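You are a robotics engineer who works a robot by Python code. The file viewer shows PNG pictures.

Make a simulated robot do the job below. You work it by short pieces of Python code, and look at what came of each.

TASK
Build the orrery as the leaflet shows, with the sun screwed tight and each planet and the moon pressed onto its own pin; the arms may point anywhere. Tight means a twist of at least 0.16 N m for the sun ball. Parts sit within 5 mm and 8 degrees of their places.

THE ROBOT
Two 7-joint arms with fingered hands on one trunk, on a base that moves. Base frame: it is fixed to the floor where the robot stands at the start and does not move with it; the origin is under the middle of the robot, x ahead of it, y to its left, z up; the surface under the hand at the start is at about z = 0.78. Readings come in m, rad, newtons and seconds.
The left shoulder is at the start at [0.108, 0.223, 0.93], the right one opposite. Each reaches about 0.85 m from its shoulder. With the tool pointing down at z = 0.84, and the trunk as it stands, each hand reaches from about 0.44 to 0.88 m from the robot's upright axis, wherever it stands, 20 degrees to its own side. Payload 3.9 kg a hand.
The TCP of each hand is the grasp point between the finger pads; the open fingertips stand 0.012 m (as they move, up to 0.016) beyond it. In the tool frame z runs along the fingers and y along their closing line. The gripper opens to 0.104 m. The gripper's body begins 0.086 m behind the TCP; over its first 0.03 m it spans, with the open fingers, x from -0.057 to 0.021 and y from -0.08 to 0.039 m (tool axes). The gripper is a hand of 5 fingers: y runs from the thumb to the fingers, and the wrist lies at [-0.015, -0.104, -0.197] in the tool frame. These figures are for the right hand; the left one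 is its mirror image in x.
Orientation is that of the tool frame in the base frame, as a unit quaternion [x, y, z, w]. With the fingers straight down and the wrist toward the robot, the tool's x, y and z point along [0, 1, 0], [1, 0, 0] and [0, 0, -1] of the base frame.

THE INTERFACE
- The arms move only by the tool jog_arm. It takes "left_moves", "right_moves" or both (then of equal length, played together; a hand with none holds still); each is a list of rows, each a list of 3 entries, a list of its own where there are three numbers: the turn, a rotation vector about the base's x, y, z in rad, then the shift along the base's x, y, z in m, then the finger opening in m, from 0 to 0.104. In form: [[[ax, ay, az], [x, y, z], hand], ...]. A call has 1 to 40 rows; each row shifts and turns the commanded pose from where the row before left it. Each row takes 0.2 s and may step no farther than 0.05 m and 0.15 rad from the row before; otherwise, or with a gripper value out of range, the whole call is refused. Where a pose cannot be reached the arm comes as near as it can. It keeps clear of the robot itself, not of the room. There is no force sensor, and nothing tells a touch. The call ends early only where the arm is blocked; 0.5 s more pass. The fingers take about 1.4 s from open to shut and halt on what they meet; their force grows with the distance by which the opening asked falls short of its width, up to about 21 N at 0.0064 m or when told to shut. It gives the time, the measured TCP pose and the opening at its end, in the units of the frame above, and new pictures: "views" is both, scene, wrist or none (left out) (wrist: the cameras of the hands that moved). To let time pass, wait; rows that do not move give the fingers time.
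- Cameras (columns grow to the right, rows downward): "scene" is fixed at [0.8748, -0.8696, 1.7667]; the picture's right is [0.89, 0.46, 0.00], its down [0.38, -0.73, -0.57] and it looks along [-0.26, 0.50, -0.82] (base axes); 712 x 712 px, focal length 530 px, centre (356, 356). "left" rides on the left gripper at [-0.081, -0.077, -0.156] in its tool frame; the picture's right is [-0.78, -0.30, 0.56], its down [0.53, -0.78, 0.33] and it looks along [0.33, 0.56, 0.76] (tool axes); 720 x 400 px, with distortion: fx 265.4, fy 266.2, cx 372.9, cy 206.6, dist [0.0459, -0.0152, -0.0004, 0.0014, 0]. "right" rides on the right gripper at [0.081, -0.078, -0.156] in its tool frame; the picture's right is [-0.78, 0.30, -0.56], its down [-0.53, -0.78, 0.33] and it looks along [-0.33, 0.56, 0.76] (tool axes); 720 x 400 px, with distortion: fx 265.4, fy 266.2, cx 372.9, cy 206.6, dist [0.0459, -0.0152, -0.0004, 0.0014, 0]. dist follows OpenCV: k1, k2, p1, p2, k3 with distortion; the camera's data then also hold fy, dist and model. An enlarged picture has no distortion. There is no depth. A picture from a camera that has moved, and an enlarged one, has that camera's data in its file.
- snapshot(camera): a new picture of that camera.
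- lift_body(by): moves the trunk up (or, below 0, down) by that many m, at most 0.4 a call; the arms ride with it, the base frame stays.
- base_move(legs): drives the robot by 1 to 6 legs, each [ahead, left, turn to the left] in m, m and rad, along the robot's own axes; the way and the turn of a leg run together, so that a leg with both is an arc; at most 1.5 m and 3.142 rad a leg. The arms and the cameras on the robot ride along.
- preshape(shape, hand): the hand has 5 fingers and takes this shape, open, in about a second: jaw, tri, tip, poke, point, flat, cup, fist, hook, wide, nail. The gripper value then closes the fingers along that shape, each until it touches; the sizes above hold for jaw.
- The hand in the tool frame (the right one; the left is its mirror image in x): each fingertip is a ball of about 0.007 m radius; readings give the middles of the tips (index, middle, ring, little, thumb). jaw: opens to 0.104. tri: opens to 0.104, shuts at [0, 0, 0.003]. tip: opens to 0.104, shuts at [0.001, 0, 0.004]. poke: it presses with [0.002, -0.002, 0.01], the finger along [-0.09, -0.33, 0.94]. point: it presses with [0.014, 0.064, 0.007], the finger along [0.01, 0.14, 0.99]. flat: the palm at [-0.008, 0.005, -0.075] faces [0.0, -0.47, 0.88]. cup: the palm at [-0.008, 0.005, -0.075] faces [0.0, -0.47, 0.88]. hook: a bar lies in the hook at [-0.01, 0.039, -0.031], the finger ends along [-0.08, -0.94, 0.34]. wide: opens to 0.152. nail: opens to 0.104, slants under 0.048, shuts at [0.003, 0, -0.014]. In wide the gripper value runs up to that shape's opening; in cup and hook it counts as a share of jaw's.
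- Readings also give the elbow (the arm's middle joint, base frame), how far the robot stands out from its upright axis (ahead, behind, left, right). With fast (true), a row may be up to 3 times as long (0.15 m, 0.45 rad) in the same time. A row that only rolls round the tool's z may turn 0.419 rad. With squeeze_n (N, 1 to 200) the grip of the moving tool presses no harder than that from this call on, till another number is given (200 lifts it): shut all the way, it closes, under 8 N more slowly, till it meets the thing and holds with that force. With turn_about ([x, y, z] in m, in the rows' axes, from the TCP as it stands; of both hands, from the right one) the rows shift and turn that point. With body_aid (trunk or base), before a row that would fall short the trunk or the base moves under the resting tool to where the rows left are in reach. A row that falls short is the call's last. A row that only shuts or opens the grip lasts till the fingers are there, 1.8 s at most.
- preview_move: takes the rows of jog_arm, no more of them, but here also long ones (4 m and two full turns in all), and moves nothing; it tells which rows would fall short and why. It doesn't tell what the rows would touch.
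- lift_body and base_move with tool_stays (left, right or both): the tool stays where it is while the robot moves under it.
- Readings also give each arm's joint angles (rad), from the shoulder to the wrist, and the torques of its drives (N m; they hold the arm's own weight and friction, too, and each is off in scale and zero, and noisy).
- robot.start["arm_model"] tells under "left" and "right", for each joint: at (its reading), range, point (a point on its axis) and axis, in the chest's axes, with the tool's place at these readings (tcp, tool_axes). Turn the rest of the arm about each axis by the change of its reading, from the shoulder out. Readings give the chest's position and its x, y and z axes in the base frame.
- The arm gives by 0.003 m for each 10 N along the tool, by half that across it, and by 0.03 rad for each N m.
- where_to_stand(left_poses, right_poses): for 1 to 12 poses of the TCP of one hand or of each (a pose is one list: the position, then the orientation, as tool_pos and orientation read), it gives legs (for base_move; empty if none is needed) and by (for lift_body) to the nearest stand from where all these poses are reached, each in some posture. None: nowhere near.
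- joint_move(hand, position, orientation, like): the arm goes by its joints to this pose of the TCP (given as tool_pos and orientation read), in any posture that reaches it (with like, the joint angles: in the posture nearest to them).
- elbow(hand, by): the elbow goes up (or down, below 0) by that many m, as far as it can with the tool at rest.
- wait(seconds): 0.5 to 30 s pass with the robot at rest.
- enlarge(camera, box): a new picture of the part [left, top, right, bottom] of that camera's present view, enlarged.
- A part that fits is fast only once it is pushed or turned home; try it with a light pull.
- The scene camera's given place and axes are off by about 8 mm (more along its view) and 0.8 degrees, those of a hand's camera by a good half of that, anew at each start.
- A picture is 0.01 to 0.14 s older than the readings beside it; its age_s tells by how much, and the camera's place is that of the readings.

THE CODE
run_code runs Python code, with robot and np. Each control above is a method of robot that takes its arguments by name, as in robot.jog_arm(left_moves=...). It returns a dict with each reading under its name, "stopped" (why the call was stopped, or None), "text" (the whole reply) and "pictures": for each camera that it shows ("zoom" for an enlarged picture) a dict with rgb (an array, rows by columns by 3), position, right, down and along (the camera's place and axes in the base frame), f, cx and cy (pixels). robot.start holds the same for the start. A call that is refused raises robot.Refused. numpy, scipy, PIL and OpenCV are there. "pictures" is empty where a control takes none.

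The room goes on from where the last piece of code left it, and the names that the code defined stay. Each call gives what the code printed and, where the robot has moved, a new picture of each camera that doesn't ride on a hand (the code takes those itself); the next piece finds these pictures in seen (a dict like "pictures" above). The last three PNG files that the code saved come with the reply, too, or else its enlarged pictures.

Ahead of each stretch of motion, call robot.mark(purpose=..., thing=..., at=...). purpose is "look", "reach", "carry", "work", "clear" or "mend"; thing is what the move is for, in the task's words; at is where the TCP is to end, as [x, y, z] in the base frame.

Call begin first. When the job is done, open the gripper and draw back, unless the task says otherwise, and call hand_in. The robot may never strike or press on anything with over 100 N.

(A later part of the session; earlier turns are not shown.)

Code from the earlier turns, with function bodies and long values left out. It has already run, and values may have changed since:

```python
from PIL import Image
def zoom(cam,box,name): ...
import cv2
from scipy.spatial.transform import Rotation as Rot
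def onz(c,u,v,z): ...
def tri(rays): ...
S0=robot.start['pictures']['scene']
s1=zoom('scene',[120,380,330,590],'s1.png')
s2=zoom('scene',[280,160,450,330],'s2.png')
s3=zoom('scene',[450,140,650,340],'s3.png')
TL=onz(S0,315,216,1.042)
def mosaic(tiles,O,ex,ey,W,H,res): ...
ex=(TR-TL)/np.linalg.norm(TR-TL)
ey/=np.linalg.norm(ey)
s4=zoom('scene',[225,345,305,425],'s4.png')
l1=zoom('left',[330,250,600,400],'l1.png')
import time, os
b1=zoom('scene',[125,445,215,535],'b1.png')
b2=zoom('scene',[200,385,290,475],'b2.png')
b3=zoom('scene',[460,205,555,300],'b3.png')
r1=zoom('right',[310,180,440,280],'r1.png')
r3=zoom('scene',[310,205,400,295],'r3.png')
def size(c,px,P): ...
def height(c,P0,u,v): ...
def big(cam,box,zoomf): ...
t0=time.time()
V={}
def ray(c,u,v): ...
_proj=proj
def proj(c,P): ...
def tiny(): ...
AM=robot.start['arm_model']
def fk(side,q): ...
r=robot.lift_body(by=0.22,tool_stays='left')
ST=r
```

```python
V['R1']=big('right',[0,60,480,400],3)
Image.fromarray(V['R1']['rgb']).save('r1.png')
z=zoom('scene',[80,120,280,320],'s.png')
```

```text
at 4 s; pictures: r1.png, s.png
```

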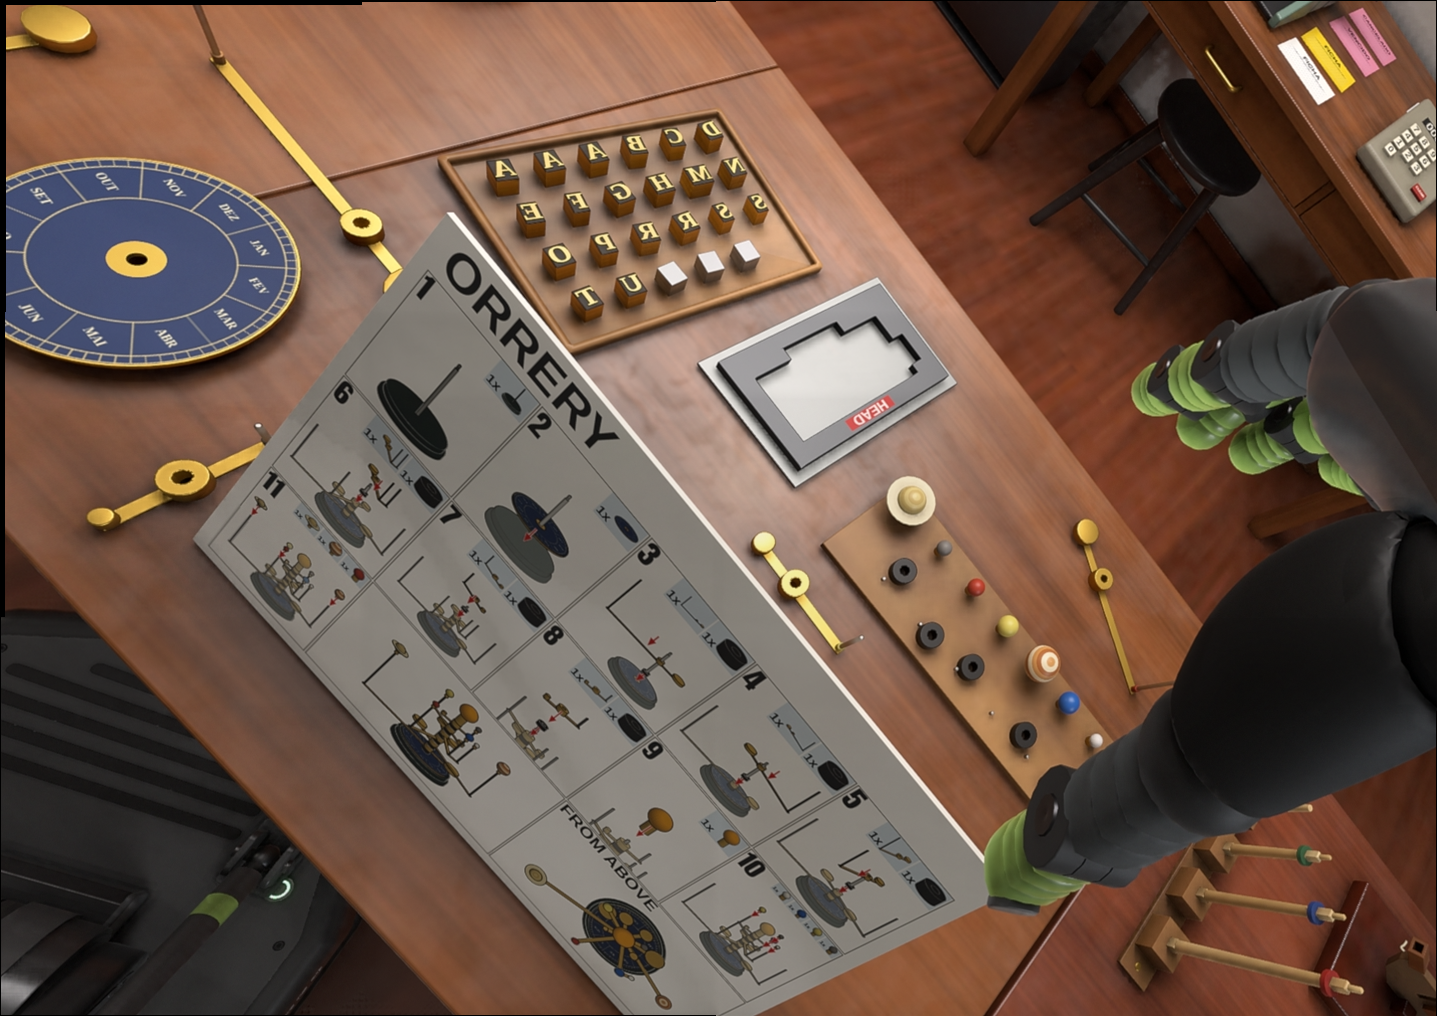

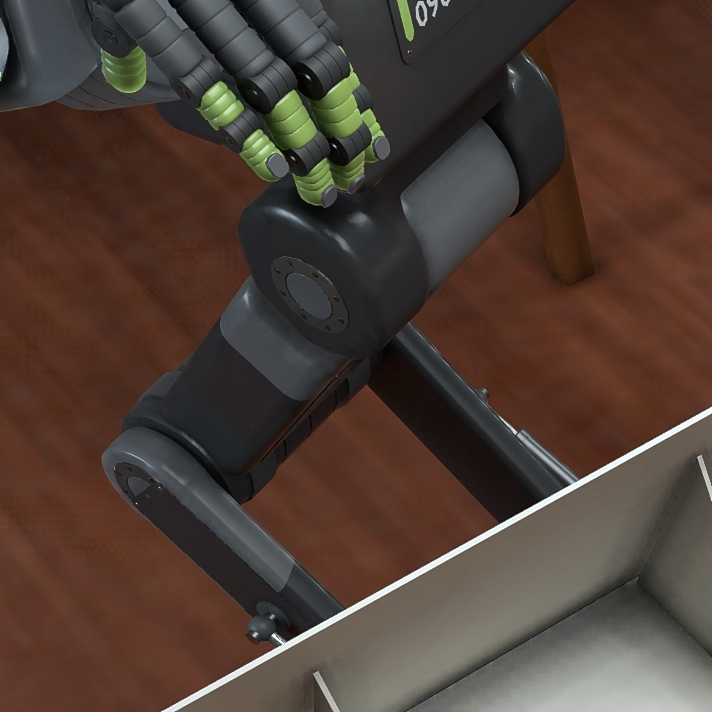

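```python
c=big('right',[160,300,340,400],6)
M=mosaic([c],TL+0.24*ex+0.02*ey,ex,ey,0.19,0.31,0.00028)
Image.fromarray((255*(M/255.*1.6).clip(0,1)**0.85).astype(np.uint8)).save('leaf2.png')
```

```text
at 4 s; pictures: leaf2.png
```

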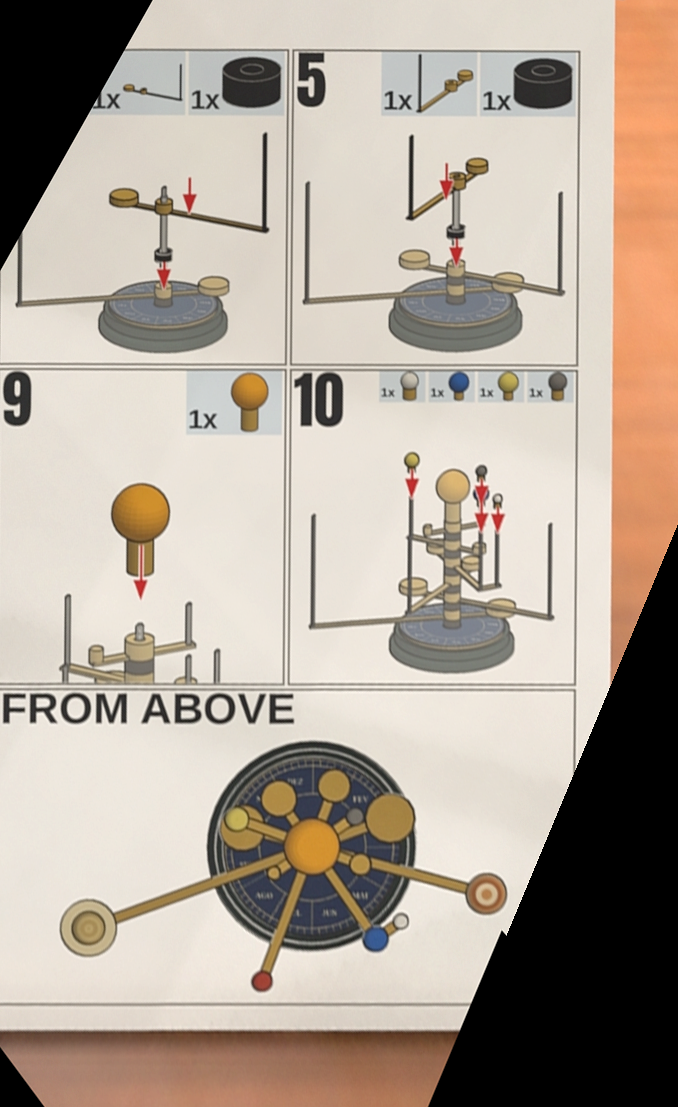

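View /workdir/runs/start0/leaf2.png

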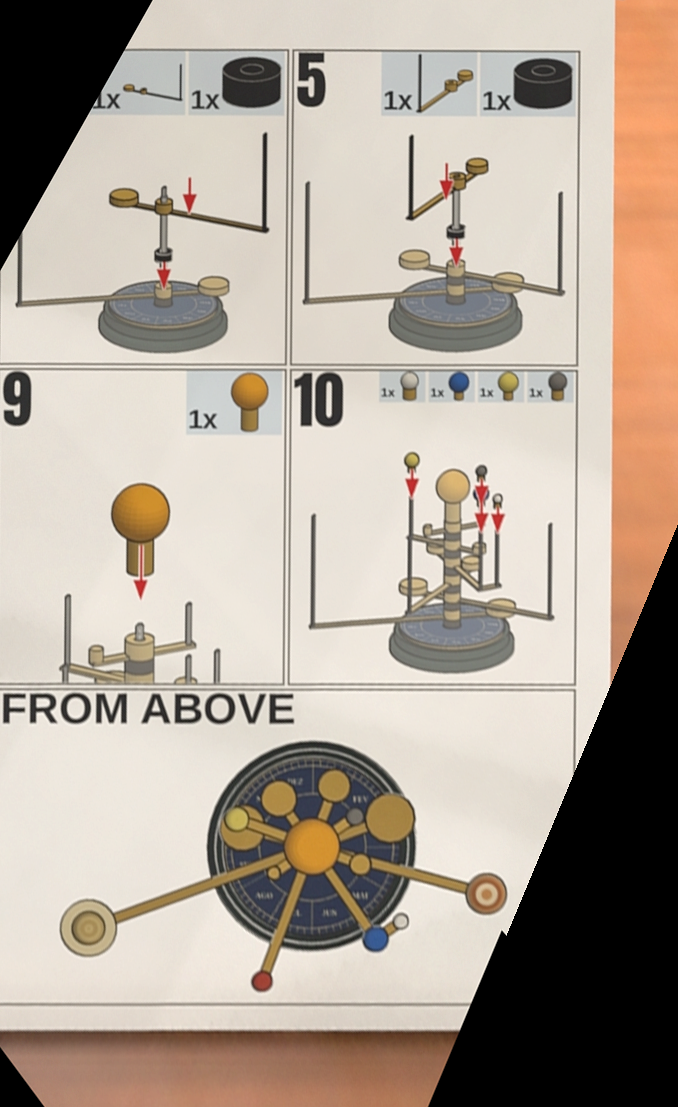

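```python
TH=np.radians(-22.0); EA=np.array([np.cos(TH),np.sin(TH),0]); EB=np.array([-np.sin(TH),np.cos(TH),0]); EZ=np.array([0,0,1.])
def W(a,b,z): return a*EA+b*EB+z*EZ
def AB(p): p=np.asarray(p); return np.array([p@EA,p@EB,p[2]])
def ortho(c,z,res=0.0005,ar=(0.24,0.86),br=(-0.6,0.8)):
    A=np.arange(ar[1],ar[0],-res); B=np.arange(br[1],br[0],-res)
    P=(A[:,None,None]*EA+B[None,:,None]*EB+z*EZ)
    p=proj(c,P).astype(np.float32)
    front=((P-c['position'])@c['along'])>0.03
    p[~front]=-10
    im=cv2.remap(c['rgb'],p[...,0],p[...,1],cv2.INTER_LINEAR)
    return im
os_=[ortho(V[k],0.78,0.001) for k in ('S0','L0','R1')]
Image.fromarray(np.vstack(os_)).save('o.png')
```

```text
at 4 s; pictures: o.png
```

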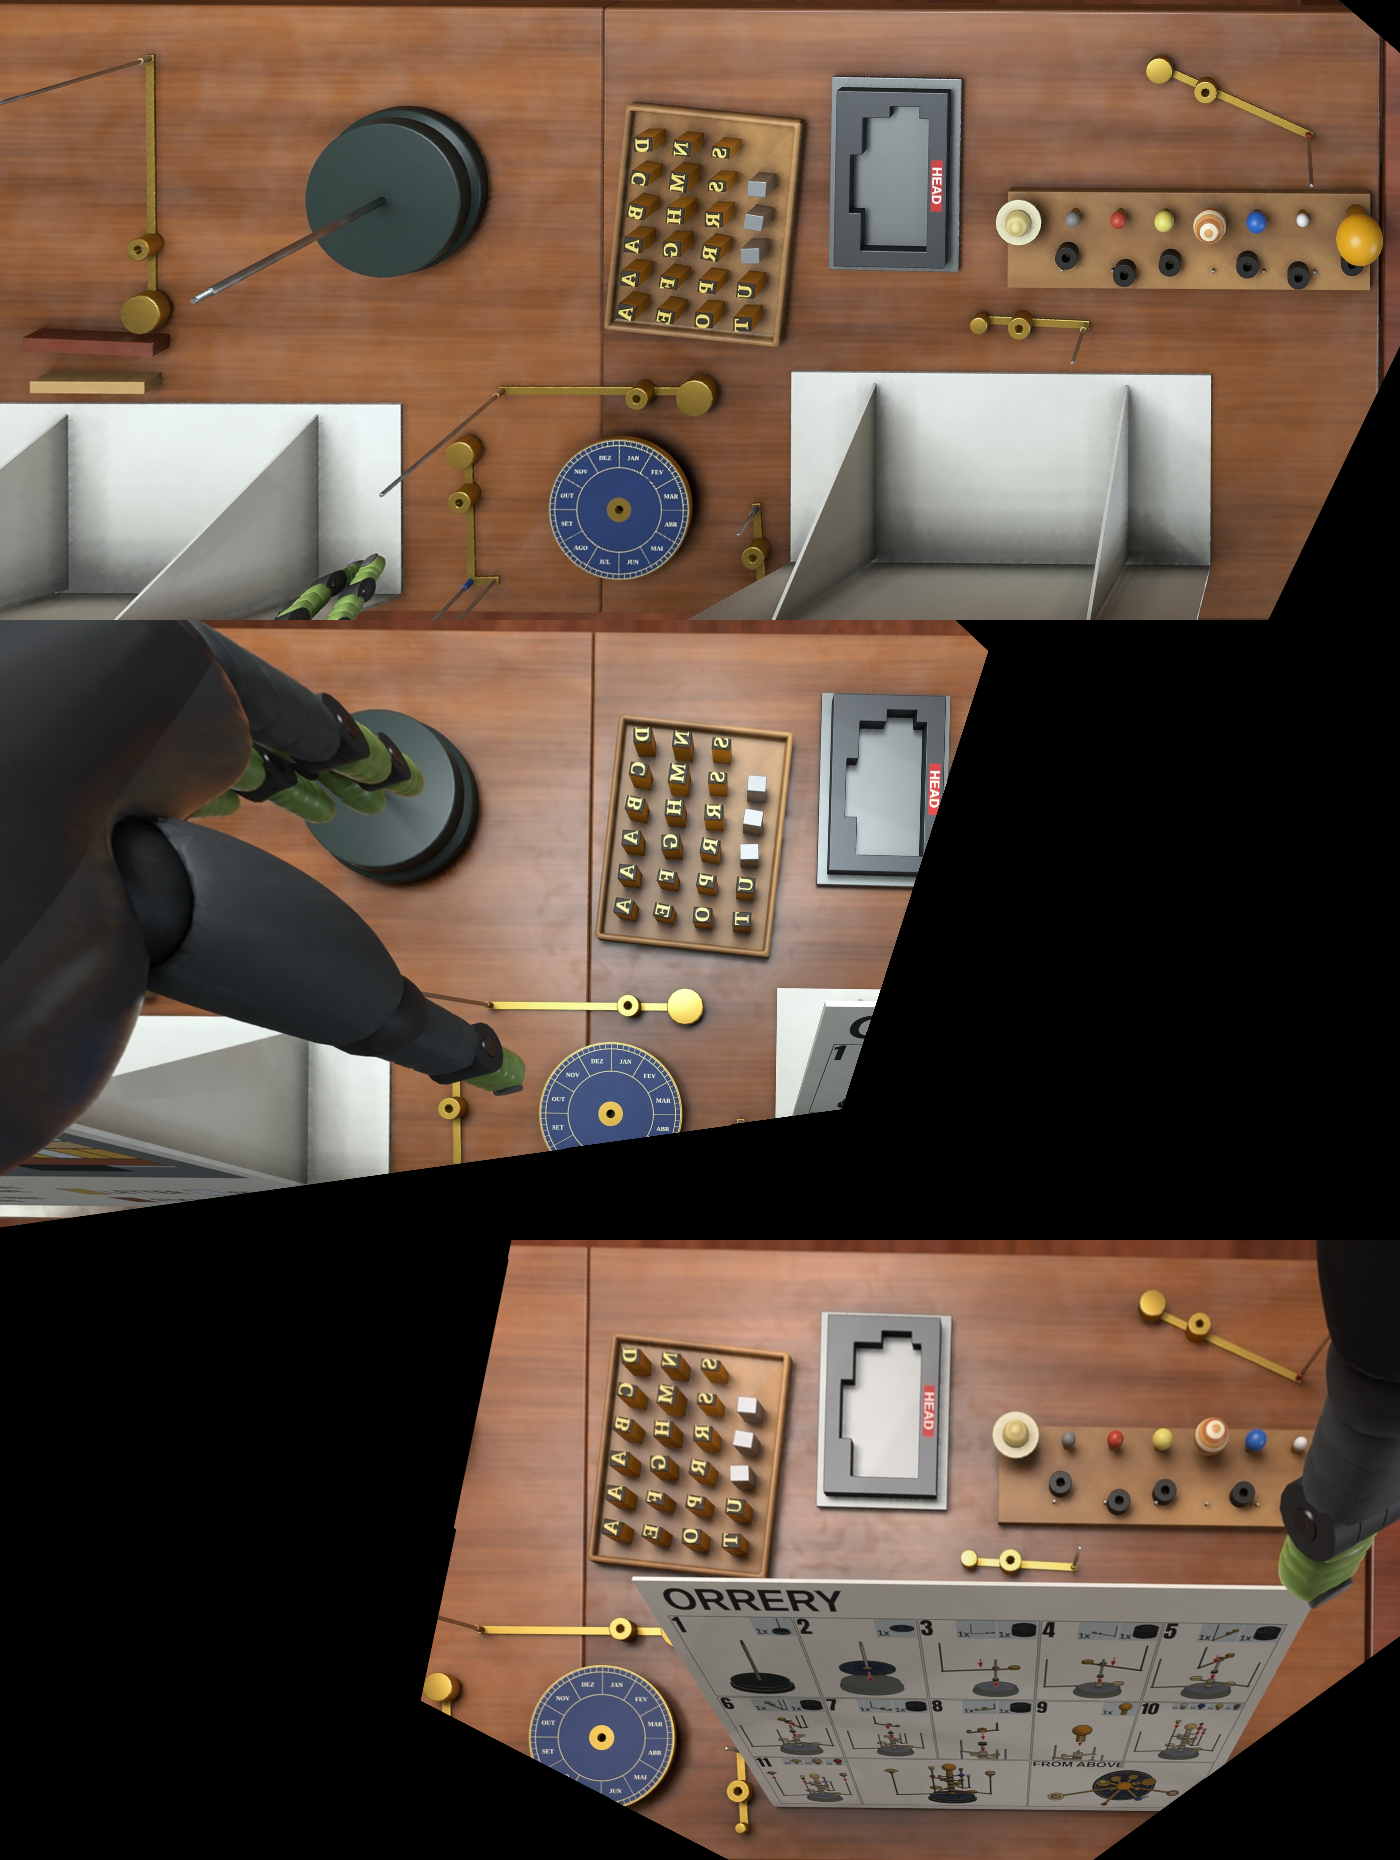

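```python
from scipy.optimize import least_squares
CAL={k:np.zeros(6) for k in ('scene','left','right')}
def corr(c,e=None,dv=None):
    e=CAL[c['cam']] if e is None else e
    if dv is not None: e=e+dv
    Rm=np.stack([c['right'],c['down'],c['along']],1)
    u,_,vt=np.linalg.svd(Rm); Rm=u@vt
    R2=Rm@Rot.from_rotvec(e[:3]).as_matrix()
    o=dict(c); o.update(position=np.array(c['position'])+Rm@e[3:],right=R2[:,0],down=R2[:,1],along=R2[:,2]); return o
def patch(c,P,half,res=0.0003):
    g=np.arange(-int(half/res),int(half/res)+1)*res
    Q=P-g[:,None,None]*EA-g[None,:,None]*EB
    if ((Q-c['position'])@c['along']).min()<0.03: return None
    p=proj(c,Q).astype(np.float32)
    im=cv2.remap(c['rgb'],p[...,0],p[...,1],cv2.INTER_CUBIC)
    return im
def gray(im,ch=1): 
    g=im[...,ch].astype(np.float32); return cv2.GaussianBlur(g,(0,0),1.0)
def match(ref,Pref,c,P,half,win,res=0.0003):
    t=patch(ref,Pref,half,res); s=patch(c,P,half+win,res)
    if s is None: return None
    m=cv2.matchTemplate(gray(s),gray(t),cv2.TM_CCOEFF_NORMED)
    i,j=np.unravel_index(m.argmax(),m.shape)
    if min(i,j)==0 or i==m.shape[0]-1 or j==m.shape[1]-1: return None
    di=0.5*(m[i-1,j]-m[i+1,j])/(m[i-1,j]-2*m[i,j]+m[i+1,j]); dj=0.5*(m[i,j-1]-m[i,j+1])/(m[i,j-1]-2*m[i,j]+m[i,j+1])
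    k=(m.shape[0]-1)/2
    Q=P-(i+di-k)*res*EA-(j+dj-k)*res*EB
    return proj(c,Q),m[i,j]
lets=[(642,145),(681,148),(719,153),(638,179),(677,182),(716,186),(636,213),(674,217),(713,219),(632,246),(671,250),(710,252),(629,280),(667,283),(706,287),(745,291),(626,314),(665,318),(703,322),(742,325)]
mons=[(605,458),(633,458),(657,472),(671,496),(671,524),(657,548),(633,562),(605,562),(581,548),(567,524),(567,496),(581,472)]
LM={}
def addlm(name,col,row,z,grp,half):
    uv=proj(V['S0'],W(0.86-row*0.001,0.8-col*0.001,0.78)); LM[name]=dict(uv=uv,P=onz(V['S0'],*uv,z),grp=grp,half=half)
for i,(cc,rr) in enumerate(lets): addlm(f'let{i}',cc,rr,0.80,'let',0.008)
for i,(cc,rr) in enumerate(mons): addlm(f'mon{i}',cc,rr,0.797,'mon',0.009)
addlm('head',937,186,0.787,None,0.012)
addlm('sh1',792,372,0.781,'sh',0.008); addlm('sh2',402,404,0.781,'sh',0.008); addlm('sh3',1211,376,0.781,'sh',0.008)
OBS={('S0',n):l['uv'] for n,l in LM.items()}
def observe(vn,win=0.004,thr=0.8,names=None):
    c=corr(V[vn]); ref=corr(V['S0']); k=0
    for n in (names or LM):
        l=LM[n]; OBS.pop((vn,n),None)
        p=proj(c,l['P'])
        if (l['P']-c['position'])@c['along']<0.05 or not(0<p[0]<c['rgb'].shape[1] and 0<p[1]<c['rgb'].shape[0]): continue
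        m=match(ref,onz(ref,*l['uv'],l['P'][2]),c,l['P'],l['half'],win)
        if m is not None and m[1]>thr: OBS[(vn,n)]=m[0]; k+=1
    return k
for vn in ('L0','R0','R1'): print(vn,observe(vn,0.022,0.82))
DV={}
def BA(verbose=True,st=0.0004,sr=0.001):
    obs=list(OBS.items()); names=sorted({n for (v,n),_ in obs}); views=sorted({v for (v,n),_ in obs if V[v]['cam']!='scene'})
    grps=sorted({LM[n]['grp'] for n in names if LM[n]['grp']})
    cams=['scene','left','right']
    ni={n:i for i,n in enumerate(names)}
    byv={}
    for (v,n),uv in obs: byv.setdefault(v,[]).append((ni[n],uv,n))
    x0=np.concatenate([CAL[k] for k in cams]+[DV.get(v,np.zeros(6)) for v in views]+[LM[n]['P'] for n in names])
    nv=len(views)
    gi=[[ni[n] for n in names if LM[n]['grp']==g] for g in grps]
    def res(x,parts=False):
        cal={k:x[6*i:6*i+6] for i,k in enumerate(cams)}; dv={v:x[18+6*i:24+6*i] for i,v in enumerate(views)}; P=x[18+6*nv:].reshape(-1,3)
        out=[];pv={}
        for v,l in byv.items():
            c=corr(V[v],cal[V[v]['cam']],dv.get(v)); idx=[a[0] for a in l]
            d=(P[idx]-c['position'])@c['along']
            e=(proj(c,P[idx])-np.array([a[1] for a in l]))/c['f']*d[:,None]
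            pv[v]=e; s=e/0.00015
            nrm=np.linalg.norm(s,axis=1,keepdims=True); s=s*np.sqrt(np.log1p(nrm**2/4)*4/(nrm**2+1e-12))
            out.append(s.ravel())
        if parts: return pv
        out.append(cal['scene']/np.array([.009]*3+[.005,.005,.009]))
        for k in cams[1:]: out.append(cal[k]/np.array([.005]*3+[.003,.003,.005]))
        for v in views: out.append(dv[v]/np.array([sr]*3+[st]*3))
        for ii in gi: out.append((P[ii,2]-P[ii,2].mean())/0.0002)
        out.append((P[:,2]-0.8)/0.3)
        return np.concatenate(out)
    s=least_squares(res,x0,x_scale=0.001,max_nfev=60); x=s.x
    for i,k in enumerate(cams): CAL[k]=x[6*i:6*i+6].copy()
    for i,v in enumerate(views): DV[v]=x[18+6*i:24+6*i].copy()
    for n,p in zip(names,x[18+6*nv:].reshape(-1,3)): LM[n]['P']=p.copy()
    if verbose:
        sd=np.sqrt(np.diag(np.linalg.inv(s.jac.T@s.jac)))
        for i,k in enumerate(cams): print(k,(CAL[k]*1000).round(1),'+-',(sd[6*i:6*i+6]*1000).round(1))
        pv=res(x,True)
        for v in pv: print(v,len(pv[v]),'med mm %.2f'%np.median(np.linalg.norm(pv[v],axis=1)*1000),[(byv[v][i][2],round(e*1000,1)) for i,e in enumerate(np.linalg.norm(pv[v],axis=1)) if e>0.0007],(DV[v]*1000).round(1) if v in DV else '')
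        for g,ii in zip(grps,gi): print(g,'z %.4f'%np.mean([LM[names[i]]['P'][2] for i in ii]),end='; ')
        print()
BA()
for vn in ('L0','R0','R1'): print(vn,observe(vn,0.005,0.8))
BA()
```

```text
L0 28
R0 20
R1 28
scene [3.9 5.  4.9 0.9 0.2 1.5] +- [1.4 2.1 2.6 3.2 2.9 3.6]
left [-0.  -4.5 -0.4  2.1 -0.4 -9.7] +- [2.3 2.7 2.6 2.2 2.2 2.9]
right [-4.   5.8 -5.3 -2.4 -2.6  3.5] +- [2.1 1.9 2.5 2.3 2.1 2.8]
S0 36 med mm 0.02 [] 
L0 28 med mm 0.04 [('mon9', np.float64(52.2))] [-0.  -0.2 -0.   0.  -0.  -0.1]
R0 20 med mm 0.03 [('mon4', np.float64(12.8)), ('mon11', np.float64(21.3)), ('sh3', np.float64(20.6))] [ 0.1 -0.2  0.1 -0.1 -0.1  0.1]
R1 28 med mm 0.02 [('mon7', np.float64(17.6)), ('mon8', np.float64(17.8))] [-0.3  0.5 -0.3  0.1  0.1 -0.1]
let z 0.8077; mon z 0.7976; sh z 0.7823; 
L0 29
R0 18
R1 28
scene [ 3.5  5.1  5.   0.8 -0.2  1.4] +- [1.3 2.  2.6 3.2 2.8 3.5]
left [ 0.  -4.1 -0.6  2.  -0.4 -9.6] +- [2.2 2.2 2.5 2.2 2.2 2.9]
right [-3.7  5.7 -5.1 -2.4 -2.5  3.8] +- [2.1 1.9 2.5 2.3 2.1 2.8]
S0 36 med mm 0.01 [] 
L0 29 med mm 0.02 [] [ 0.  -0.2 -0.   0.  -0.  -0.1]
R0 18 med mm 0.02 [] [ 0.2 -0.3  0.1 -0.1 -0.1  0.1]
R1 28 med mm 0.02 [] [-0.3  0.5 -0.3  0.1  0.1 -0.1]
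let z 0.8078; mon z 0.7976; sh z 0.7823;
at 4 s; pictures: none, as the robot has not moved
```

```python
for c_,cam in [(s1,'scene'),(s2,'scene'),(s3,'scene'),(s4,'scene'),(b1,'scene'),(b2,'scene'),(b3,'scene'),(r3,'scene'),(S0,'scene')]: c_['cam']=cam
def sab(c,u,v,z): return AB(onz(corr(c),u,v,z))
print('edges',[sab(S0,u,v,0.78) for u,v in [(60,387),(331,222),(517,118),(198,609),(500,362),(683,212)]])
print('leaf1',sab(S0,125,321,1.042),sab(S0,315,216,1.042),'leaf2',sab(S0,549,74,1.042),sab(S0,438,135,1.042))
print('post',sab(b3,298,472,0.81),'dial',sab(r3,315,325,0.7976))
for n,c,pts in [('mars',s1,[(465,438),(263,503),(556,413)]),('jup',s2,[(389,473),(559,375),(317,520)]),('earth',s2,[(485,254),(391,200),(365,217),(534,291)]),('merc',s2,[(76,420),(123,468)]),('sat',s3,[(333,269),(538,410),(264,229)]),('venus',s4,[(358,259),(141,420),(497,178)])]:
    print(n,[sab(c,u,v,z) for (u,v),z in zip(pts,[0.794,0.783,0.79 if n!='earth' else 0.783,0.79])])
print('spacers',[sab(c,u,v,0.80) for c,u,v in [(b2,526,180),(b2,308,262),(b2,182,393),(b1,509,96),(b1,308,190),(b1,137,363)]])
print('balls',[sab(s1,u,v,0.806) for u,v in [(591,87),(525,143),(462,186),(397,231),(328,273),(262,327),(194,380)]],sab(s1,86,420,0.84))
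# fast kinematics
class Arm:
    def __init__(s,side):
        m=AM[side]; s.p=np.array(m['point']); s.ax=np.array(m['axis']); s.ax/=np.linalg.norm(s.ax,axis=1)[:,None]
        s.at=np.array(m['at']); s.rg=np.array(m['range']); s.tcp=np.array(m['tcp']); u,_,vt=np.linalg.svd(np.array(m['tool_axes']).T); s.R=u@vt; s.side=side
        s.K=[np.array([[0,-a[2],a[1]],[a[2],0,-a[0]],[-a[1],a[0],0]]) for a in s.ax]; s.K2=[k@k for k in s.K]
    def fk(s,q):
        Rm=np.eye(3);t=np.zeros(3);pts=np.empty((7,3));axs=np.empty((7,3))
        for i in range(7):
            pts[i]=Rm@s.p[i]+t; axs[i]=Rm@s.ax[i]; d=q[i]-s.at[i]
            Ri=np.eye(3)+np.sin(d)*s.K[i]+(1-np.cos(d))*s.K2[i]
            Rm=Rm@Ri; t=pts[i]-Rm@s.p[i]
        return Rm@s.tcp+t,Rm@s.R,pts,axs
    def ik(s,p,Rt,q0,it=40,center=0.0):
        q=np.array(q0,float)
        for k in range(it):
            t,Rm,pts,axs=s.fk(q); E=Rt@Rm.T
            w=Rot.from_matrix(E).as_rotvec()
            e=np.concatenate([p-t,0.25*w])
            if np.linalg.norm(e)<1e-4 and (center==0 or k>15): return q,True
            J=np.vstack([np.cross(axs,t-pts).T,0.25*axs.T])
            free=np.ones(7)
            for _ in range(2):
                Jf=J*free; Ji=Jf.T@np.linalg.inv(Jf@Jf.T+1e-5*np.eye(6)); dq=Ji@e
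                bad=((q<=s.rg[:,0]+1e-6)&(dq<0))|((q>=s.rg[:,1]-1e-6)&(dq>0))
                if not bad.any(): break
                free[bad]=0
            if center and k<15:
                mid=s.rg.mean(1);h=(s.rg[:,1]-s.rg[:,0])/2; g=-((q-mid)/h)**3/h
                dq+=center*(np.eye(7)-Ji@Jf)@(g*free)
            n=np.abs(dq).max()
            if n>0.4: dq*=0.4/n
            q=np.clip(q+dq,s.rg[:,0],s.rg[:,1])
        return q,np.linalg.norm(e)<5e-4
    def margin(s,q): return np.minimum(q-s.rg[:,0],s.rg[:,1]-q).min()
ARM={k:Arm(k) for k in ('left','right')}
for sd in ARM:
    t,Rm,pts,_=ARM[sd].fk(ST[sd+'_joint angles']); C=np.array(ST['chest axes']).T; print(sd,C@t+ST['chest position'],ST[sd+'_tool_pos'],C@pts[3]+ST['chest position'],ST[sd+'_elbow'])
```

```text
edges [array([ 0.2659, -0.563 ,  0.78  ]), array([0.2487, 0.2159, 0.78  ]), array([0.2652, 0.9944, 0.78  ]), array([ 0.8425, -0.573 ,  0.78  ]), array([0.853, 0.205, 0.78 ]), array([0.8626, 0.9783, 0.78  ])]
leaf1 [ 0.4433 -0.399   1.042 ] [0.4496 0.0187 1.042 ] leaf2 [0.4228 0.8268 1.042 ] [0.42   0.4097 1.042 ]
post [0.6777 0.4018 0.81  ] dial [0.3652 0.1816 0.7976]
mars [array([ 0.7722, -0.3991,  0.794 ]), array([ 0.7252, -0.5012,  0.783 ]), array([ 0.7925, -0.3528,  0.79  ])]
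jup [array([0.4723, 0.165 , 0.794 ]), array([0.4732, 0.3083, 0.783 ]), array([0.4695, 0.1104, 0.79  ])]
earth [array([0.3708, 0.3414, 0.794 ]), array([0.2825, 0.3403, 0.783 ]), array([0.2837, 0.316 , 0.783 ]), array([0.4135, 0.3442, 0.79  ])]
merc [array([0.3146, 0.0517, 0.794 ]), array([0.3558, 0.0543, 0.783 ])]
sat [array([0.6216, 0.6585, 0.794 ]), array([0.8088, 0.6598, 0.783 ]), array([0.5551, 0.6604, 0.79  ])]
venus [array([ 0.5393, -0.2131,  0.794 ]), array([ 0.5356, -0.2766,  0.783 ]), array([ 0.5401, -0.172 ,  0.79  ])]
spacers [array([ 0.6122, -0.2613,  0.8   ]), array([ 0.5947, -0.3179,  0.8   ]), array([ 0.6047, -0.3631,  0.8   ]), array([ 0.6022, -0.4393,  0.8   ]), array([ 0.5913, -0.489 ,  0.8   ]), array([ 0.6031, -0.5416,  0.8   ])]
balls [array([ 0.6496, -0.2166,  0.806 ]), array([ 0.6539, -0.2696,  0.806 ]), array([ 0.6524, -0.3142,  0.806 ]), array([ 0.6511, -0.3591,  0.806 ]), array([ 0.6469, -0.4034,  0.806 ]), array([ 0.65  , -0.4489,  0.806 ]), array([ 0.6517, -0.4934,  0.806 ])] [ 0.6505 -0.5465  0.84  ]
left [ 0.5011 -0.0256  1.0645] [0.5024, -0.028, 1.0614] [0.3391 0.2842 1.222 ] [0.3364, 0.2822, 1.2209]
right [ 0.3011 -0.3978  1.3117] [0.3032, -0.4002, 1.3083] [-0.0194 -0.5152  1.3225] [-0.0154, -0.5161, 1.3197]
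at 4 s; pictures: none, as the robot has not moved
```

```python
def Rtool(side,yaw,tilt=0,pitch=0):
    """yaw (deg) from table +a toward +b; tilt: index side up; pitch>0: wrist more overhead"""
    R0_=np.stack([EB,EA,-EZ],1); sg=1 if side=='right' else -1
    return Rot.from_rotvec(EZ*np.radians(yaw)).as_matrix()@R0_@Rot.from_rotvec([np.radians(pitch),0,0]).as_matrix()@Rot.from_rotvec([0,sg*np.radians(tilt),0]).as_matrix()
print('up in tool',Rtool('right',0,25).T@EZ,Rtool('left',0,25).T@EZ,'wrist',AB(Rtool('right',0,0,20)@[-0.015,-0.104,-0.197]))
def chest(a0,b0,h,cx=-0.0188,cz=1.1809,pitch=0.036):
    Rz=Rot.from_rotvec(EZ*(TH+np.radians(h))).as_matrix()
    return W(a0,b0,0)+Rz@[cx,0,cz], Rz@Rot.from_rotvec([0,pitch,0]).as_matrix()
def rect_d(P,O,e1,e2,l1,l2):
    q=P-O; u=(q@e1).clip(0,l1); v=(q@e2).clip(0,l2); return np.linalg.norm(q-u[:,None]*e1-v[:,None]*e2,axis=1)
def mkleaf(a_top,b0,b1):
    O=W(a_top-0.152,b0,0.78); e2=W(0.152,0,0.262); l2=np.linalg.norm(e2); return (O,EB,e2/l2,b1-b0,l2)
LEAF=[mkleaf(0.448,-0.403,0.019),mkleaf(0.421,0.405,0.827)]
def leafd(P): return np.min([rect_d(P,*l) for l in LEAF],0)
def body(side,q,cp,C):
    t,Rm,pts,_=ARM[side].fk(q); pts=pts@C.T+cp; t=C@t+cp; Rm=C@Rm; sg=1 if side=='right' else -1
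    s=np.linspace(0,1,9)[:,None]; sh,el,wr=pts[1],pts[3],pts[5]
    palm=t+Rm@[-0.018*sg,-0.02,-0.095]; cam=t+Rm@[0.081*sg,-0.085,-0.165]
    P=np.vstack([sh+(el-sh)*s,el+(wr-el)*s,wr+(palm-wr)*s,cam[None]]); r=np.array([0.06]*9+[0.052]*9+[0.048]*9+[0.03])
    return P,r,el
rng=np.random.default_rng(0)
def sols(side,p,Rt,cp,C,n=8):
    A=ARM[side]; out=[]
    for k in range(n):
        q0=np.array([rng.uniform(0.5,2.0),rng.uniform(0.1,1.4),rng.uniform(-1.8,1.8),1.2,rng.uniform(-1.5,1.5),rng.uniform(-1.5,0.5),rng.uniform(-1,1)])
        q,ok=A.ik(C.T@(p-cp),C.T@Rt,q0,30)
        if ok:
            P,r,el=body(side,q,cp,C); out.append(((leafd(P)-r).min(),A.margin(q),q,AB(el)))
    return out
def best(side,p,Rt,cp,C,n=8):
    o=sols(side,p,Rt,cp,C,n)
    if not o: return None
    return max(o,key=lambda s:min(s[0],s[1]/3))
t0=time.time()
for base in [(0.14,0.15,0),(0.14,0.0,0),(0.12,-0.12,0)]:
    cp,C=chest(*base); print(base)
    for nm,p,ys,tl in [('post hi',W(0.678,0.402,1.0),(0,25,50),25),('post lo',W(0.678,0.402,0.82),(0,25,50),25),('sp1',W(0.612,-0.261,0.797),(-30,0,30,60),25),('sp6',W(0.603,-0.54,0.797),(-30,0,30,60),0),('mars',W(0.772,-0.4,0.79),(-40,0),0),('venus',W(0.539,-0.213,0.79),(0,45,90),0)]:
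        s=''
        for y in ys:
            b_=best('right',p,Rtool('right',y,tl),cp,C)
            s+=' | y%d: '%y+('none' if b_ is None else 'cl %.3f m %.2f'%b_[:2])
        print('  ',nm,s)
print(time.time()-t0)
```

```text
up in tool [ 0.4226  0.     -0.9063] [-0.4226  0.     -0.9063] wrist [-0.0304 -0.015   0.2207]
(0.14, 0.15, 0)
   post hi  | y0: cl 0.043 m 0.18 | y25: cl 0.174 m 0.03 | y50: cl 0.070 m 0.07
   post lo  | y0: cl -0.001 m 0.00 | y25: cl -0.005 m 0.00 | y50: none
   sp1  | y-30: cl -0.038 m 0.78 | y0: cl -0.039 m 1.01 | y30: cl 0.011 m 0.41 | y60: cl 0.000 m 0.00
   sp6  | y-30: cl 0.008 m 0.89 | y0: cl 0.010 m 0.48 | y30: none | y60: none
   mars  | y-40: cl 0.004 m 0.40 | y0: none
   venus  | y0: cl -0.036 m 0.50 | y45: cl -0.036 m 0.76 | y90: cl 0.022 m 0.14
(0.14, 0.0, 0)
   post hi  | y0: none | y25: none | y50: none
   post lo  | y0: none | y25: none | y50: none
   sp1  | y-30: cl -0.041 m 0.55 | y0: cl -0.036 m 0.74 | y30: cl 0.029 m 0.21 | y60: cl 0.039 m 0.30
   sp6  | y-30: cl -0.004 m 0.36 | y0: cl 0.085 m 1.13 | y30: cl 0.103 m 0.54 | y60: cl 0.097 m 0.61
   mars  | y-40: cl 0.046 m 0.14 | y0: cl -0.031 m 0.93
   venus  | y0: cl -0.047 m 0.37 | y45: cl -0.046 m 0.49 | y90: cl 0.022 m 0.02
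(0.12, -0.12, 0)
   post hi  | y0: none | y25: none | y50: none
   post lo  | y0: none | y25: none | y50: none
   sp1  | y-30: cl -0.042 m 0.14 | y0: cl -0.013 m 0.72 | y30: cl 0.024 m 0.60 | y60: cl 0.027 m 0.85
   sp6  | y-30: cl 0.070 m 0.79 | y0: cl 0.085 m 0.87 | y30: cl 0.103 m 1.07 | y60: cl 0.152 m 0.65
   mars  | y-40: cl 0.055 m 0.05 | y0: cl 0.031 m 0.99
   venus  | y0: cl -0.044 m 0.00 | y45: cl -0.043 m 0.43 | y90: cl -0.019 m 0.87
2.7110073566436768
at 4 s; pictures: none, as the robot has not moved
```

```python
Sx=dict(S0)
print('legs',[sab(S0,u,v,0) for u,v in [(298,168),(242,195),(157,124),(569,368),(272,636),(240,665),(463,84)]])
for base in [(0.06,0.16,0),(0.10,0.16,0),(0.10,0.08,0),(0.10,0.22,0)]:
    cp,C=chest(*base); print(base)
    for nm,p,ys,tl in [('dial',W(0.365,0.182,0.783),(-90,-60,-40,-20,0,30),15),('post hi',W(0.678,0.402,0.99),(-60,-40,-20,0,20),15),('post lo',W(0.678,0.402,0.80),(-60,-40,-20,0,20),15)]:
        s=''
        for y in ys:
            b_=best('left',p,Rtool('left',y,tl),cp,C,14)
            s+=' | y%d: '%y+('none' if b_ is None else 'cl %.3f m %.2f'%b_[:2])
        print('  ',nm,s)
```

```text
legs [array([-0.897,  0.904, -0.   ]), array([-0.9099,  0.5523,  0.    ]), array([-1.7588,  0.5417,  0.    ]), array([0.8286, 0.9293, 0.    ]), array([ 0.8175, -0.523 ,  0.    ]), array([ 0.8169, -0.6364,  0.    ]), array([-0.886 ,  2.2006,  0.    ])]
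(0.06, 0.16, 0)
   dial  | y-90: cl 0.034 m 0.11 | y-60: cl 0.048 m 0.23 | y-40: cl 0.063 m 0.28 | y-20: cl 0.085 m 0.29 | y0: cl 0.126 m 0.27 | y30: cl 0.091 m 0.35
   post hi  | y-60: cl 0.078 m 0.48 | y-40: cl 0.079 m 0.32 | y-20: cl 0.083 m 1.00 | y0: cl 0.047 m 0.90 | y20: cl 0.067 m 0.85
   post lo  | y-60: none | y-40: cl 0.014 m 0.06 | y-20: cl 0.032 m 0.13 | y0: cl 0.018 m 0.00 | y20: cl 0.012 m 0.04
(0.1, 0.16, 0)
   dial  | y-90: cl 0.039 m 0.06 | y-60: cl 0.048 m 0.15 | y-40: cl 0.063 m 0.26 | y-20: cl 0.083 m 0.20 | y0: cl 0.120 m 0.19 | y30: cl 0.091 m 0.28
   post hi  | y-60: cl 0.112 m 0.67 | y-40: cl 0.130 m 0.39 | y-20: cl 0.067 m 1.03 | y0: cl 0.150 m 0.05 | y20: cl 0.106 m 0.69
   post lo  | y-60: cl 0.028 m 0.15 | y-40: cl -0.011 m 0.55 | y-20: cl 0.013 m 0.09 | y0: cl 0.007 m 0.10 | y20: cl 0.027 m 0.05
(0.1, 0.08, 0)
   dial  | y-90: cl 0.025 m 0.18 | y-60: cl 0.048 m 0.17 | y-40: cl 0.063 m 0.22 | y-20: cl 0.071 m 0.13 | y0: cl 0.101 m 0.09 | y30: cl 0.073 m 0.13
   post hi  | y-60: cl 0.100 m 0.61 | y-40: cl 0.104 m 0.53 | y-20: cl 0.081 m 1.02 | y0: cl 0.061 m 0.98 | y20: cl 0.095 m 0.79
   post lo  | y-60: none | y-40: cl 0.006 m 0.38 | y-20: cl 0.023 m 0.31 | y0: cl 0.040 m 0.13 | y20: cl 0.043 m 0.14
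(0.1, 0.22, 0)
   dial  | y-90: cl 0.028 m 0.12 | y-60: cl 0.031 m 0.39 | y-40: cl 0.045 m 0.34 | y-20: cl 0.095 m 0.29 | y0: cl 0.111 m 0.31 | y30: cl 0.091 m 0.31
   post hi  | y-60: cl 0.118 m 0.38 | y-40: cl 0.108 m 0.74 | y-20: cl 0.139 m 0.33 | y0: cl 0.046 m 0.85 | y20: cl 0.080 m 0.78
   post lo  | y-60: cl 0.034 m 0.26 | y-40: cl 0.055 m 0.16 | y-20: cl 0.047 m 0.04 | y0: cl 0.046 m 0.00 | y20: cl -0.007 m 0.01
at 4 s; pictures: none, as the robot has not moved
```

```python
def study(side,bases,targets,n=14):
  for base in bases:
    cp,C=chest(*base); print(base)
    for nm,p,ys,tl in targets:
        s=''
        for y in ys:
            o=sols(side,p,Rtool(side,y,tl),cp,C,n)
            if not o: s+=' | y%d none'%y; continue
            b_=max(o,key=lambda s:min(s[0],s[1]/3)); nat=max(o,key=lambda s:s[1])
            s+=' | y%d: %.3f/%.2f nat %.3f/%.2f'%(y,*b_[:2],*nat[:2])
        print('  ',nm,s)
study('right',[(0.10,0.36,0),(0.13,0.42,0),(0.10,0.38,10)],[('dial',W(0.365,0.182,0.783),(0,30,60,90),15),('post hi',W(0.678,0.402,0.99),(-20,0,20,40),25),('post lo',W(0.678,0.402,0.82),(-20,0,20,40),25),('jup',W(0.472,0.165,0.79),(0,30),25),('earth',W(0.371,0.341,0.79),(30,60,90),0)])
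```

```text
(0.1, 0.36, 0)
   dial  | y0: 0.071/0.07 nat 0.071/0.07 | y30: 0.043/0.20 nat 0.043/0.20 | y60: -0.001/0.01 nat -0.001/0.37 | y90: 0.001/0.05 nat -0.022/0.54
   post hi  | y-20: 0.087/0.36 nat 0.047/0.69 | y0: 0.098/0.32 nat 0.012/0.61 | y20: 0.127/0.20 nat 0.010/0.74 | y40: 0.087/0.35 nat 0.056/0.71
   post lo  | y-20: 0.087/0.35 nat 0.011/0.64 | y0: 0.103/0.32 nat 0.036/0.54 | y20: 0.023/0.30 nat -0.005/0.71 | y40: 0.073/0.40 nat 0.030/0.56
   jup  | y0: 0.005/0.04 nat 0.005/0.37 | y30: -0.026/0.04 nat -0.046/0.60
   earth  | y30: 0.046/0.20 nat 0.046/0.20 | y60: 0.051/0.25 nat 0.023/0.25 | y90: 0.050/0.39 nat 0.021/0.39
(0.13, 0.42, 0)
   dial  | y0: 0.071/0.06 nat 0.071/0.06 | y30: 0.043/0.20 nat 0.043/0.20 | y60: -0.001/0.36 nat -0.001/0.36 | y90: 0.004/0.03 nat -0.012/0.50
   post hi  | y-20: 0.092/0.29 nat 0.027/0.61 | y0: 0.114/0.37 nat 0.036/0.78 | y20: 0.149/0.55 nat 0.003/0.93 | y40: 0.075/0.45 nat 0.032/0.91
   post lo  | y-20: 0.081/0.42 nat 0.022/0.77 | y0: 0.096/0.52 nat -0.007/0.92 | y20: 0.128/0.40 nat -0.004/0.92 | y40: 0.132/0.37 nat 0.025/0.79
   jup  | y0: 0.005/0.36 nat 0.005/0.36 | y30: -0.026/0.00 nat -0.044/0.59
   earth  | y30: 0.046/0.05 nat 0.046/0.05 | y60: 0.042/0.12 nat 0.042/0.12 | y90: 0.050/0.26 nat 0.043/0.26
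(0.1, 0.38, 10)
   dial  | y0: 0.071/0.02 nat 0.071/0.02 | y30: 0.043/0.14 nat 0.042/0.14 | y60: -0.001/0.30 nat -0.001/0.30 | y90: 0.010/0.04 nat -0.020/0.44
   post hi  | y-20: 0.089/0.27 nat 0.003/0.49 | y0: 0.096/0.38 nat 0.018/0.78 | y20: 0.125/0.64 nat 0.044/0.92 | y40: 0.119/0.66 nat 0.061/1.04
   post lo  | y-20: 0.079/0.35 nat 0.006/0.76 | y0: 0.116/0.42 nat -0.017/0.91 | y20: 0.046/0.66 nat -0.026/1.02 | y40: 0.131/0.38 nat -0.011/0.95
   jup  | y0: 0.005/0.30 nat 0.005/0.30 | y30: -0.026/0.01 nat -0.047/0.51
   earth  | y30: 0.046/0.08 nat 0.046/0.08 | y60: 0.051/0.13 nat 0.026/0.13 | y90: 0.050/0.26 nat 0.019/0.26
at 4 s; pictures: none, as the robot has not moved
```

```python
print(robot.preview_move(right_moves=[[[0,0,0],[0.1,0.1,-0.1],0.1]]))
print(robot.where_to_stand(right_poses=[list(W(0.678,0.402,0.82))+list(Rot.from_matrix(Rtool('right',20,25)).as_quat())]))
_chest=chest
def chest(a0,b0,h,cz=1.1809): return _chest(a0,b0,h,cx=-0.0188,cz=cz,pitch=0.036 if cz<1.2 else 0)
study('right',[(0.14,0.42,0,1.26),(0.18,0.42,0,1.26)],[('dial',W(0.365,0.182,0.783),(0,30),15),('post hi',W(0.678,0.402,0.99),(0,20,40),25),('post lo',W(0.678,0.402,0.82),(0,20,40),25),('jup',W(0.472,0.165,0.79),(-30,0),25),('earth',W(0.371,0.341,0.79),(30,60,90),0)])
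study('right',[(0.16,-0.12,0,1.26),(0.12,-0.12,0,1.18)],[('sp1',W(0.612,-0.261,0.797),(0,30,60,90),25),('sp3',W(0.605,-0.363,0.797),(0,30,60),25),('sp6',W(0.603,-0.54,0.797),(0,30,60),25),('mars',W(0.772,-0.4,0.79),(-30,0,30),0),('venus',W(0.539,-0.213,0.79),(45,60,90),20),('satb',W(0.65,-0.217,0.81),(0,30,60),0)])
```

```text
{'stopped': None, 'text': 'every row is in reach\nright fingertips at the last pose, as now bent (base frame): [[0.461, -0.294, 1.208], [0.462, -0.311, 1.207], [0.462, -0.328, 1.211], [0.46, -0.343, 1.23], [0.344, -0.3, 1.209]]', 'every row is in reach': '', 'right fingertips at the last pose, as now bent (base frame)': [[0.461, -0.294, 1.208], [0.462, -0.311, 1.207], [0.462, -0.328, 1.211], [0.46, -0.343, 1.23], [0.344, -0.3, 1.209]], 'pictures': {}}
{'stopped': None, 'text': 'legs: [[0.225, 0.075, 0.0]]\nby: 0.0', 'legs': [[0.225, 0.075, 0.0]], 'by': 0.0, 'pictures': {}}
(0.14, 0.42, 0, 1.26)
   dial  | y0: 0.071/0.30 nat 0.071/0.30 | y30: 0.043/0.42 nat 0.043/0.42
   post hi  | y0: 0.106/0.50 nat 0.081/0.78 | y20: 0.130/0.82 nat 0.096/0.93 | y40: 0.126/0.41 nat 0.121/0.90
   post lo  | y0: 0.113/0.49 nat 0.030/0.86 | y20: 0.111/0.50 nat 0.040/0.76 | y40: 0.128/0.35 nat 0.051/0.77
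   jup  | y-30: 0.063/0.34 nat 0.063/0.42 | y0: 0.005/0.56 nat 0.005/0.56
   earth  | y30: 0.046/0.28 nat 0.046/0.28 | y60: 0.051/0.26 nat 0.051/0.33 | y90: 0.050/0.20 nat 0.050/0.45
(0.18, 0.42, 0, 1.26)
   dial  | y0: 0.071/0.24 nat 0.071/0.26 | y30: 0.043/0.34 nat 0.042/0.36
   post hi  | y0: 0.100/0.36 nat -0.008/0.62 | y20: 0.112/0.45 nat 0.093/0.75 | y40: 0.170/0.60 nat 0.095/0.95
   post lo  | y0: 0.052/0.70 nat 0.008/0.92 | y20: 0.093/0.54 nat 0.014/0.93 | y40: 0.113/0.45 nat 0.009/0.87
   jup  | y-30: 0.063/0.35 nat 0.063/0.35 | y0: 0.005/0.48 nat 0.005/0.48
   earth  | y30: 0.046/0.22 nat 0.046/0.22 | y60: 0.051/0.26 nat 0.040/0.26 | y90: 0.050/0.35 nat 0.050/0.35
(0.16, -0.12, 0, 1.26)
   sp1  | y0: -0.014/0.78 nat -0.014/0.78 | y30: 0.027/0.74 nat 0.022/1.02 | y60: 0.033/0.85 nat 0.025/0.99 | y90: 0.037/0.13 nat 0.007/0.64
   sp3  | y0: 0.039/0.83 nat 0.039/0.83 | y30: 0.071/0.70 nat 0.071/1.11 | y60: 0.097/0.44 nat 0.075/0.82
   sp6  | y0: 0.132/1.20 nat 0.132/1.20 | y30: 0.172/0.86 nat 0.172/0.86 | y60 none
   mars  | y-30: -0.005/0.86 nat -0.005/0.86 | y0: 0.081/0.28 nat 0.034/1.00 | y30: 0.078/0.70 nat 0.061/0.80
   venus  | y45: -0.004/0.23 nat -0.024/0.83 | y60: 0.009/0.52 nat -0.005/0.96 | y90: -0.014/0.76 nat -0.014/0.76
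   satb  | y0: -0.021/0.87 nat -0.021/0.87 | y30: -0.004/0.91 nat -0.016/0.91 | y60: 0.054/0.44 nat -0.011/0.99
(0.12, -0.12, 0, 1.18)
   sp1  | y0: -0.015/0.72 nat -0.015/0.72 | y30: 0.026/0.98 nat 0.026/0.98 | y60: 0.034/0.56 nat 0.030/0.92 | y90: 0.022/0.21 nat -0.017/0.54
   sp3  | y0: 0.040/0.76 nat 0.040/0.76 | y30: 0.071/0.95 nat 0.071/0.95 | y60: 0.084/0.71 nat 0.082/0.77
   sp6  | y0: 0.132/1.00 nat 0.132/1.13 | y30: 0.172/0.85 nat 0.172/0.85 | y60 none
   mars  | y-30: 0.016/0.88 nat 0.006/0.92 | y0: 0.048/0.59 nat 0.039/1.00 | y30: 0.057/0.50 nat 0.001/0.77
   venus  | y45: -0.017/0.77 nat -0.017/0.77 | y60: 0.011/0.04 nat -0.001/0.91 | y90: 0.045/0.00 nat -0.004/0.74
   satb  | y0: -0.035/0.85 nat -0.035/0.85 | y30: -0.023/0.90 nat -0.023/0.90 | y60: 0.036/0.38 nat -0.016/0.91
at 4 s; pictures: scene
```

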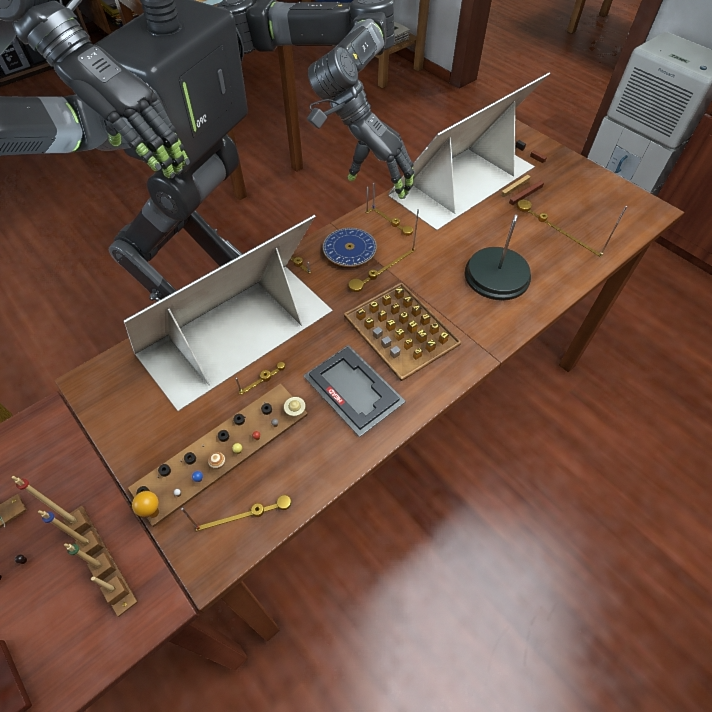

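```python
def brief(r):
    global ST
    ST=r; s='t %.1f stopped %s base %s h %.1f'%(r['clock'],r['stopped'],AB(list(r['robot x, y, heading'][:2])+[0])[:2].round(3),np.degrees(r['robot x, y, heading'][2]-TH))
    C=np.array(r['chest axes']).T; cp=np.array(r['chest position'])
    s+=' chest %s'%AB(cp).round(3)
    for sd in ('left','right'):
        P,rr,el=body(sd,np.array(r[sd+'_joint angles']),cp,C)
        s+='\n %s tcp %s w %.4f elbow %s cl %.3f q %s'%(sd,AB(r[sd+'_tool_pos']).round(4),r[sd+'_width'],AB(r[sd+'_elbow']).round(2),(leafd(P)-rr).min(),np.round(r[sd+'_joint angles'],2))
    print(s)
    extra=[l for l in r['text'].split('\n') if not l.startswith(('clock','left_','right_','trunk travel','robot x','stands out','chest '))]
    if extra: print('TEXT:',extra)
def leg_to(a,b,h):
    x,y,hd=ST['robot x, y, heading']; d=(W(a,b,0)[:2]-[x,y]); d=np.array([[np.cos(hd),np.sin(hd)],[-np.sin(hd),np.cos(hd)]])@d
    th=TH+np.radians(h)-hd
    if abs(th)>1e-4: d=np.linalg.solve(np.array([[np.sin(th),-(1-np.cos(th))],[1-np.cos(th),np.sin(th)]])/th,d)
    return [float(d[0]),float(d[1]),float(th)]
robot.mark(purpose='reach',thing='dial',at=list(W(0.365,0.182,0.79)))
brief(robot.lift_body(by=0.08))
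print(leg_to(0.13,0.42,0))
brief(robot.base_move(legs=[leg_to(0.13,0.42,0)]))
print(ST['stands out'],ST['trunk travel left (down, up)'],ST['chest axes'])
```

```text
t 5.3 stopped None base [ 0.001 -0.002] h 22.1 chest [-0.025 -0.013  1.259]
 left tcp [0.4765 0.1624 1.144 ] w 0.1039 elbow [0.22 0.36 1.2 ] cl 0.202 q [ 1.37  0.14 -1.06  1.64  0.71 -1.86  1.14]
 right tcp [ 0.433  -0.2586  1.3889] w 0.1034 elbow [ 0.17 -0.48  1.41] cl 0.356 q [ 0.37  2.05  0.4   1.8   2.04 -1.55  0.38]
[0.20871969206794727, 0.3918008456723099, -0.3859724354387525]
t 8.5 stopped None base [0.133 0.416] h -0.8 chest [0.105 0.415 1.259]
 left tcp [0.6365 0.385  1.1449] w 0.1039 elbow [0.47 0.66 1.2 ] cl 0.107 q [ 1.37  0.14 -1.06  1.64  0.71 -1.86  1.14]
 right tcp [0.4323 0.0134 1.3892] w 0.1034 elbow [ 0.1  -0.09  1.42] cl 0.353 q [ 0.37  2.05  0.4   1.8   2.04 -1.55  0.38]
[0.579, 0.316, 0.317, 0.588] [-0.373, 0.018] [[0.9229, -0.3851, -0.0026], [0.3851, 0.9229, 0.001], [0.002, -0.0019, 1.0]]
at 9 s; pictures: scene
```

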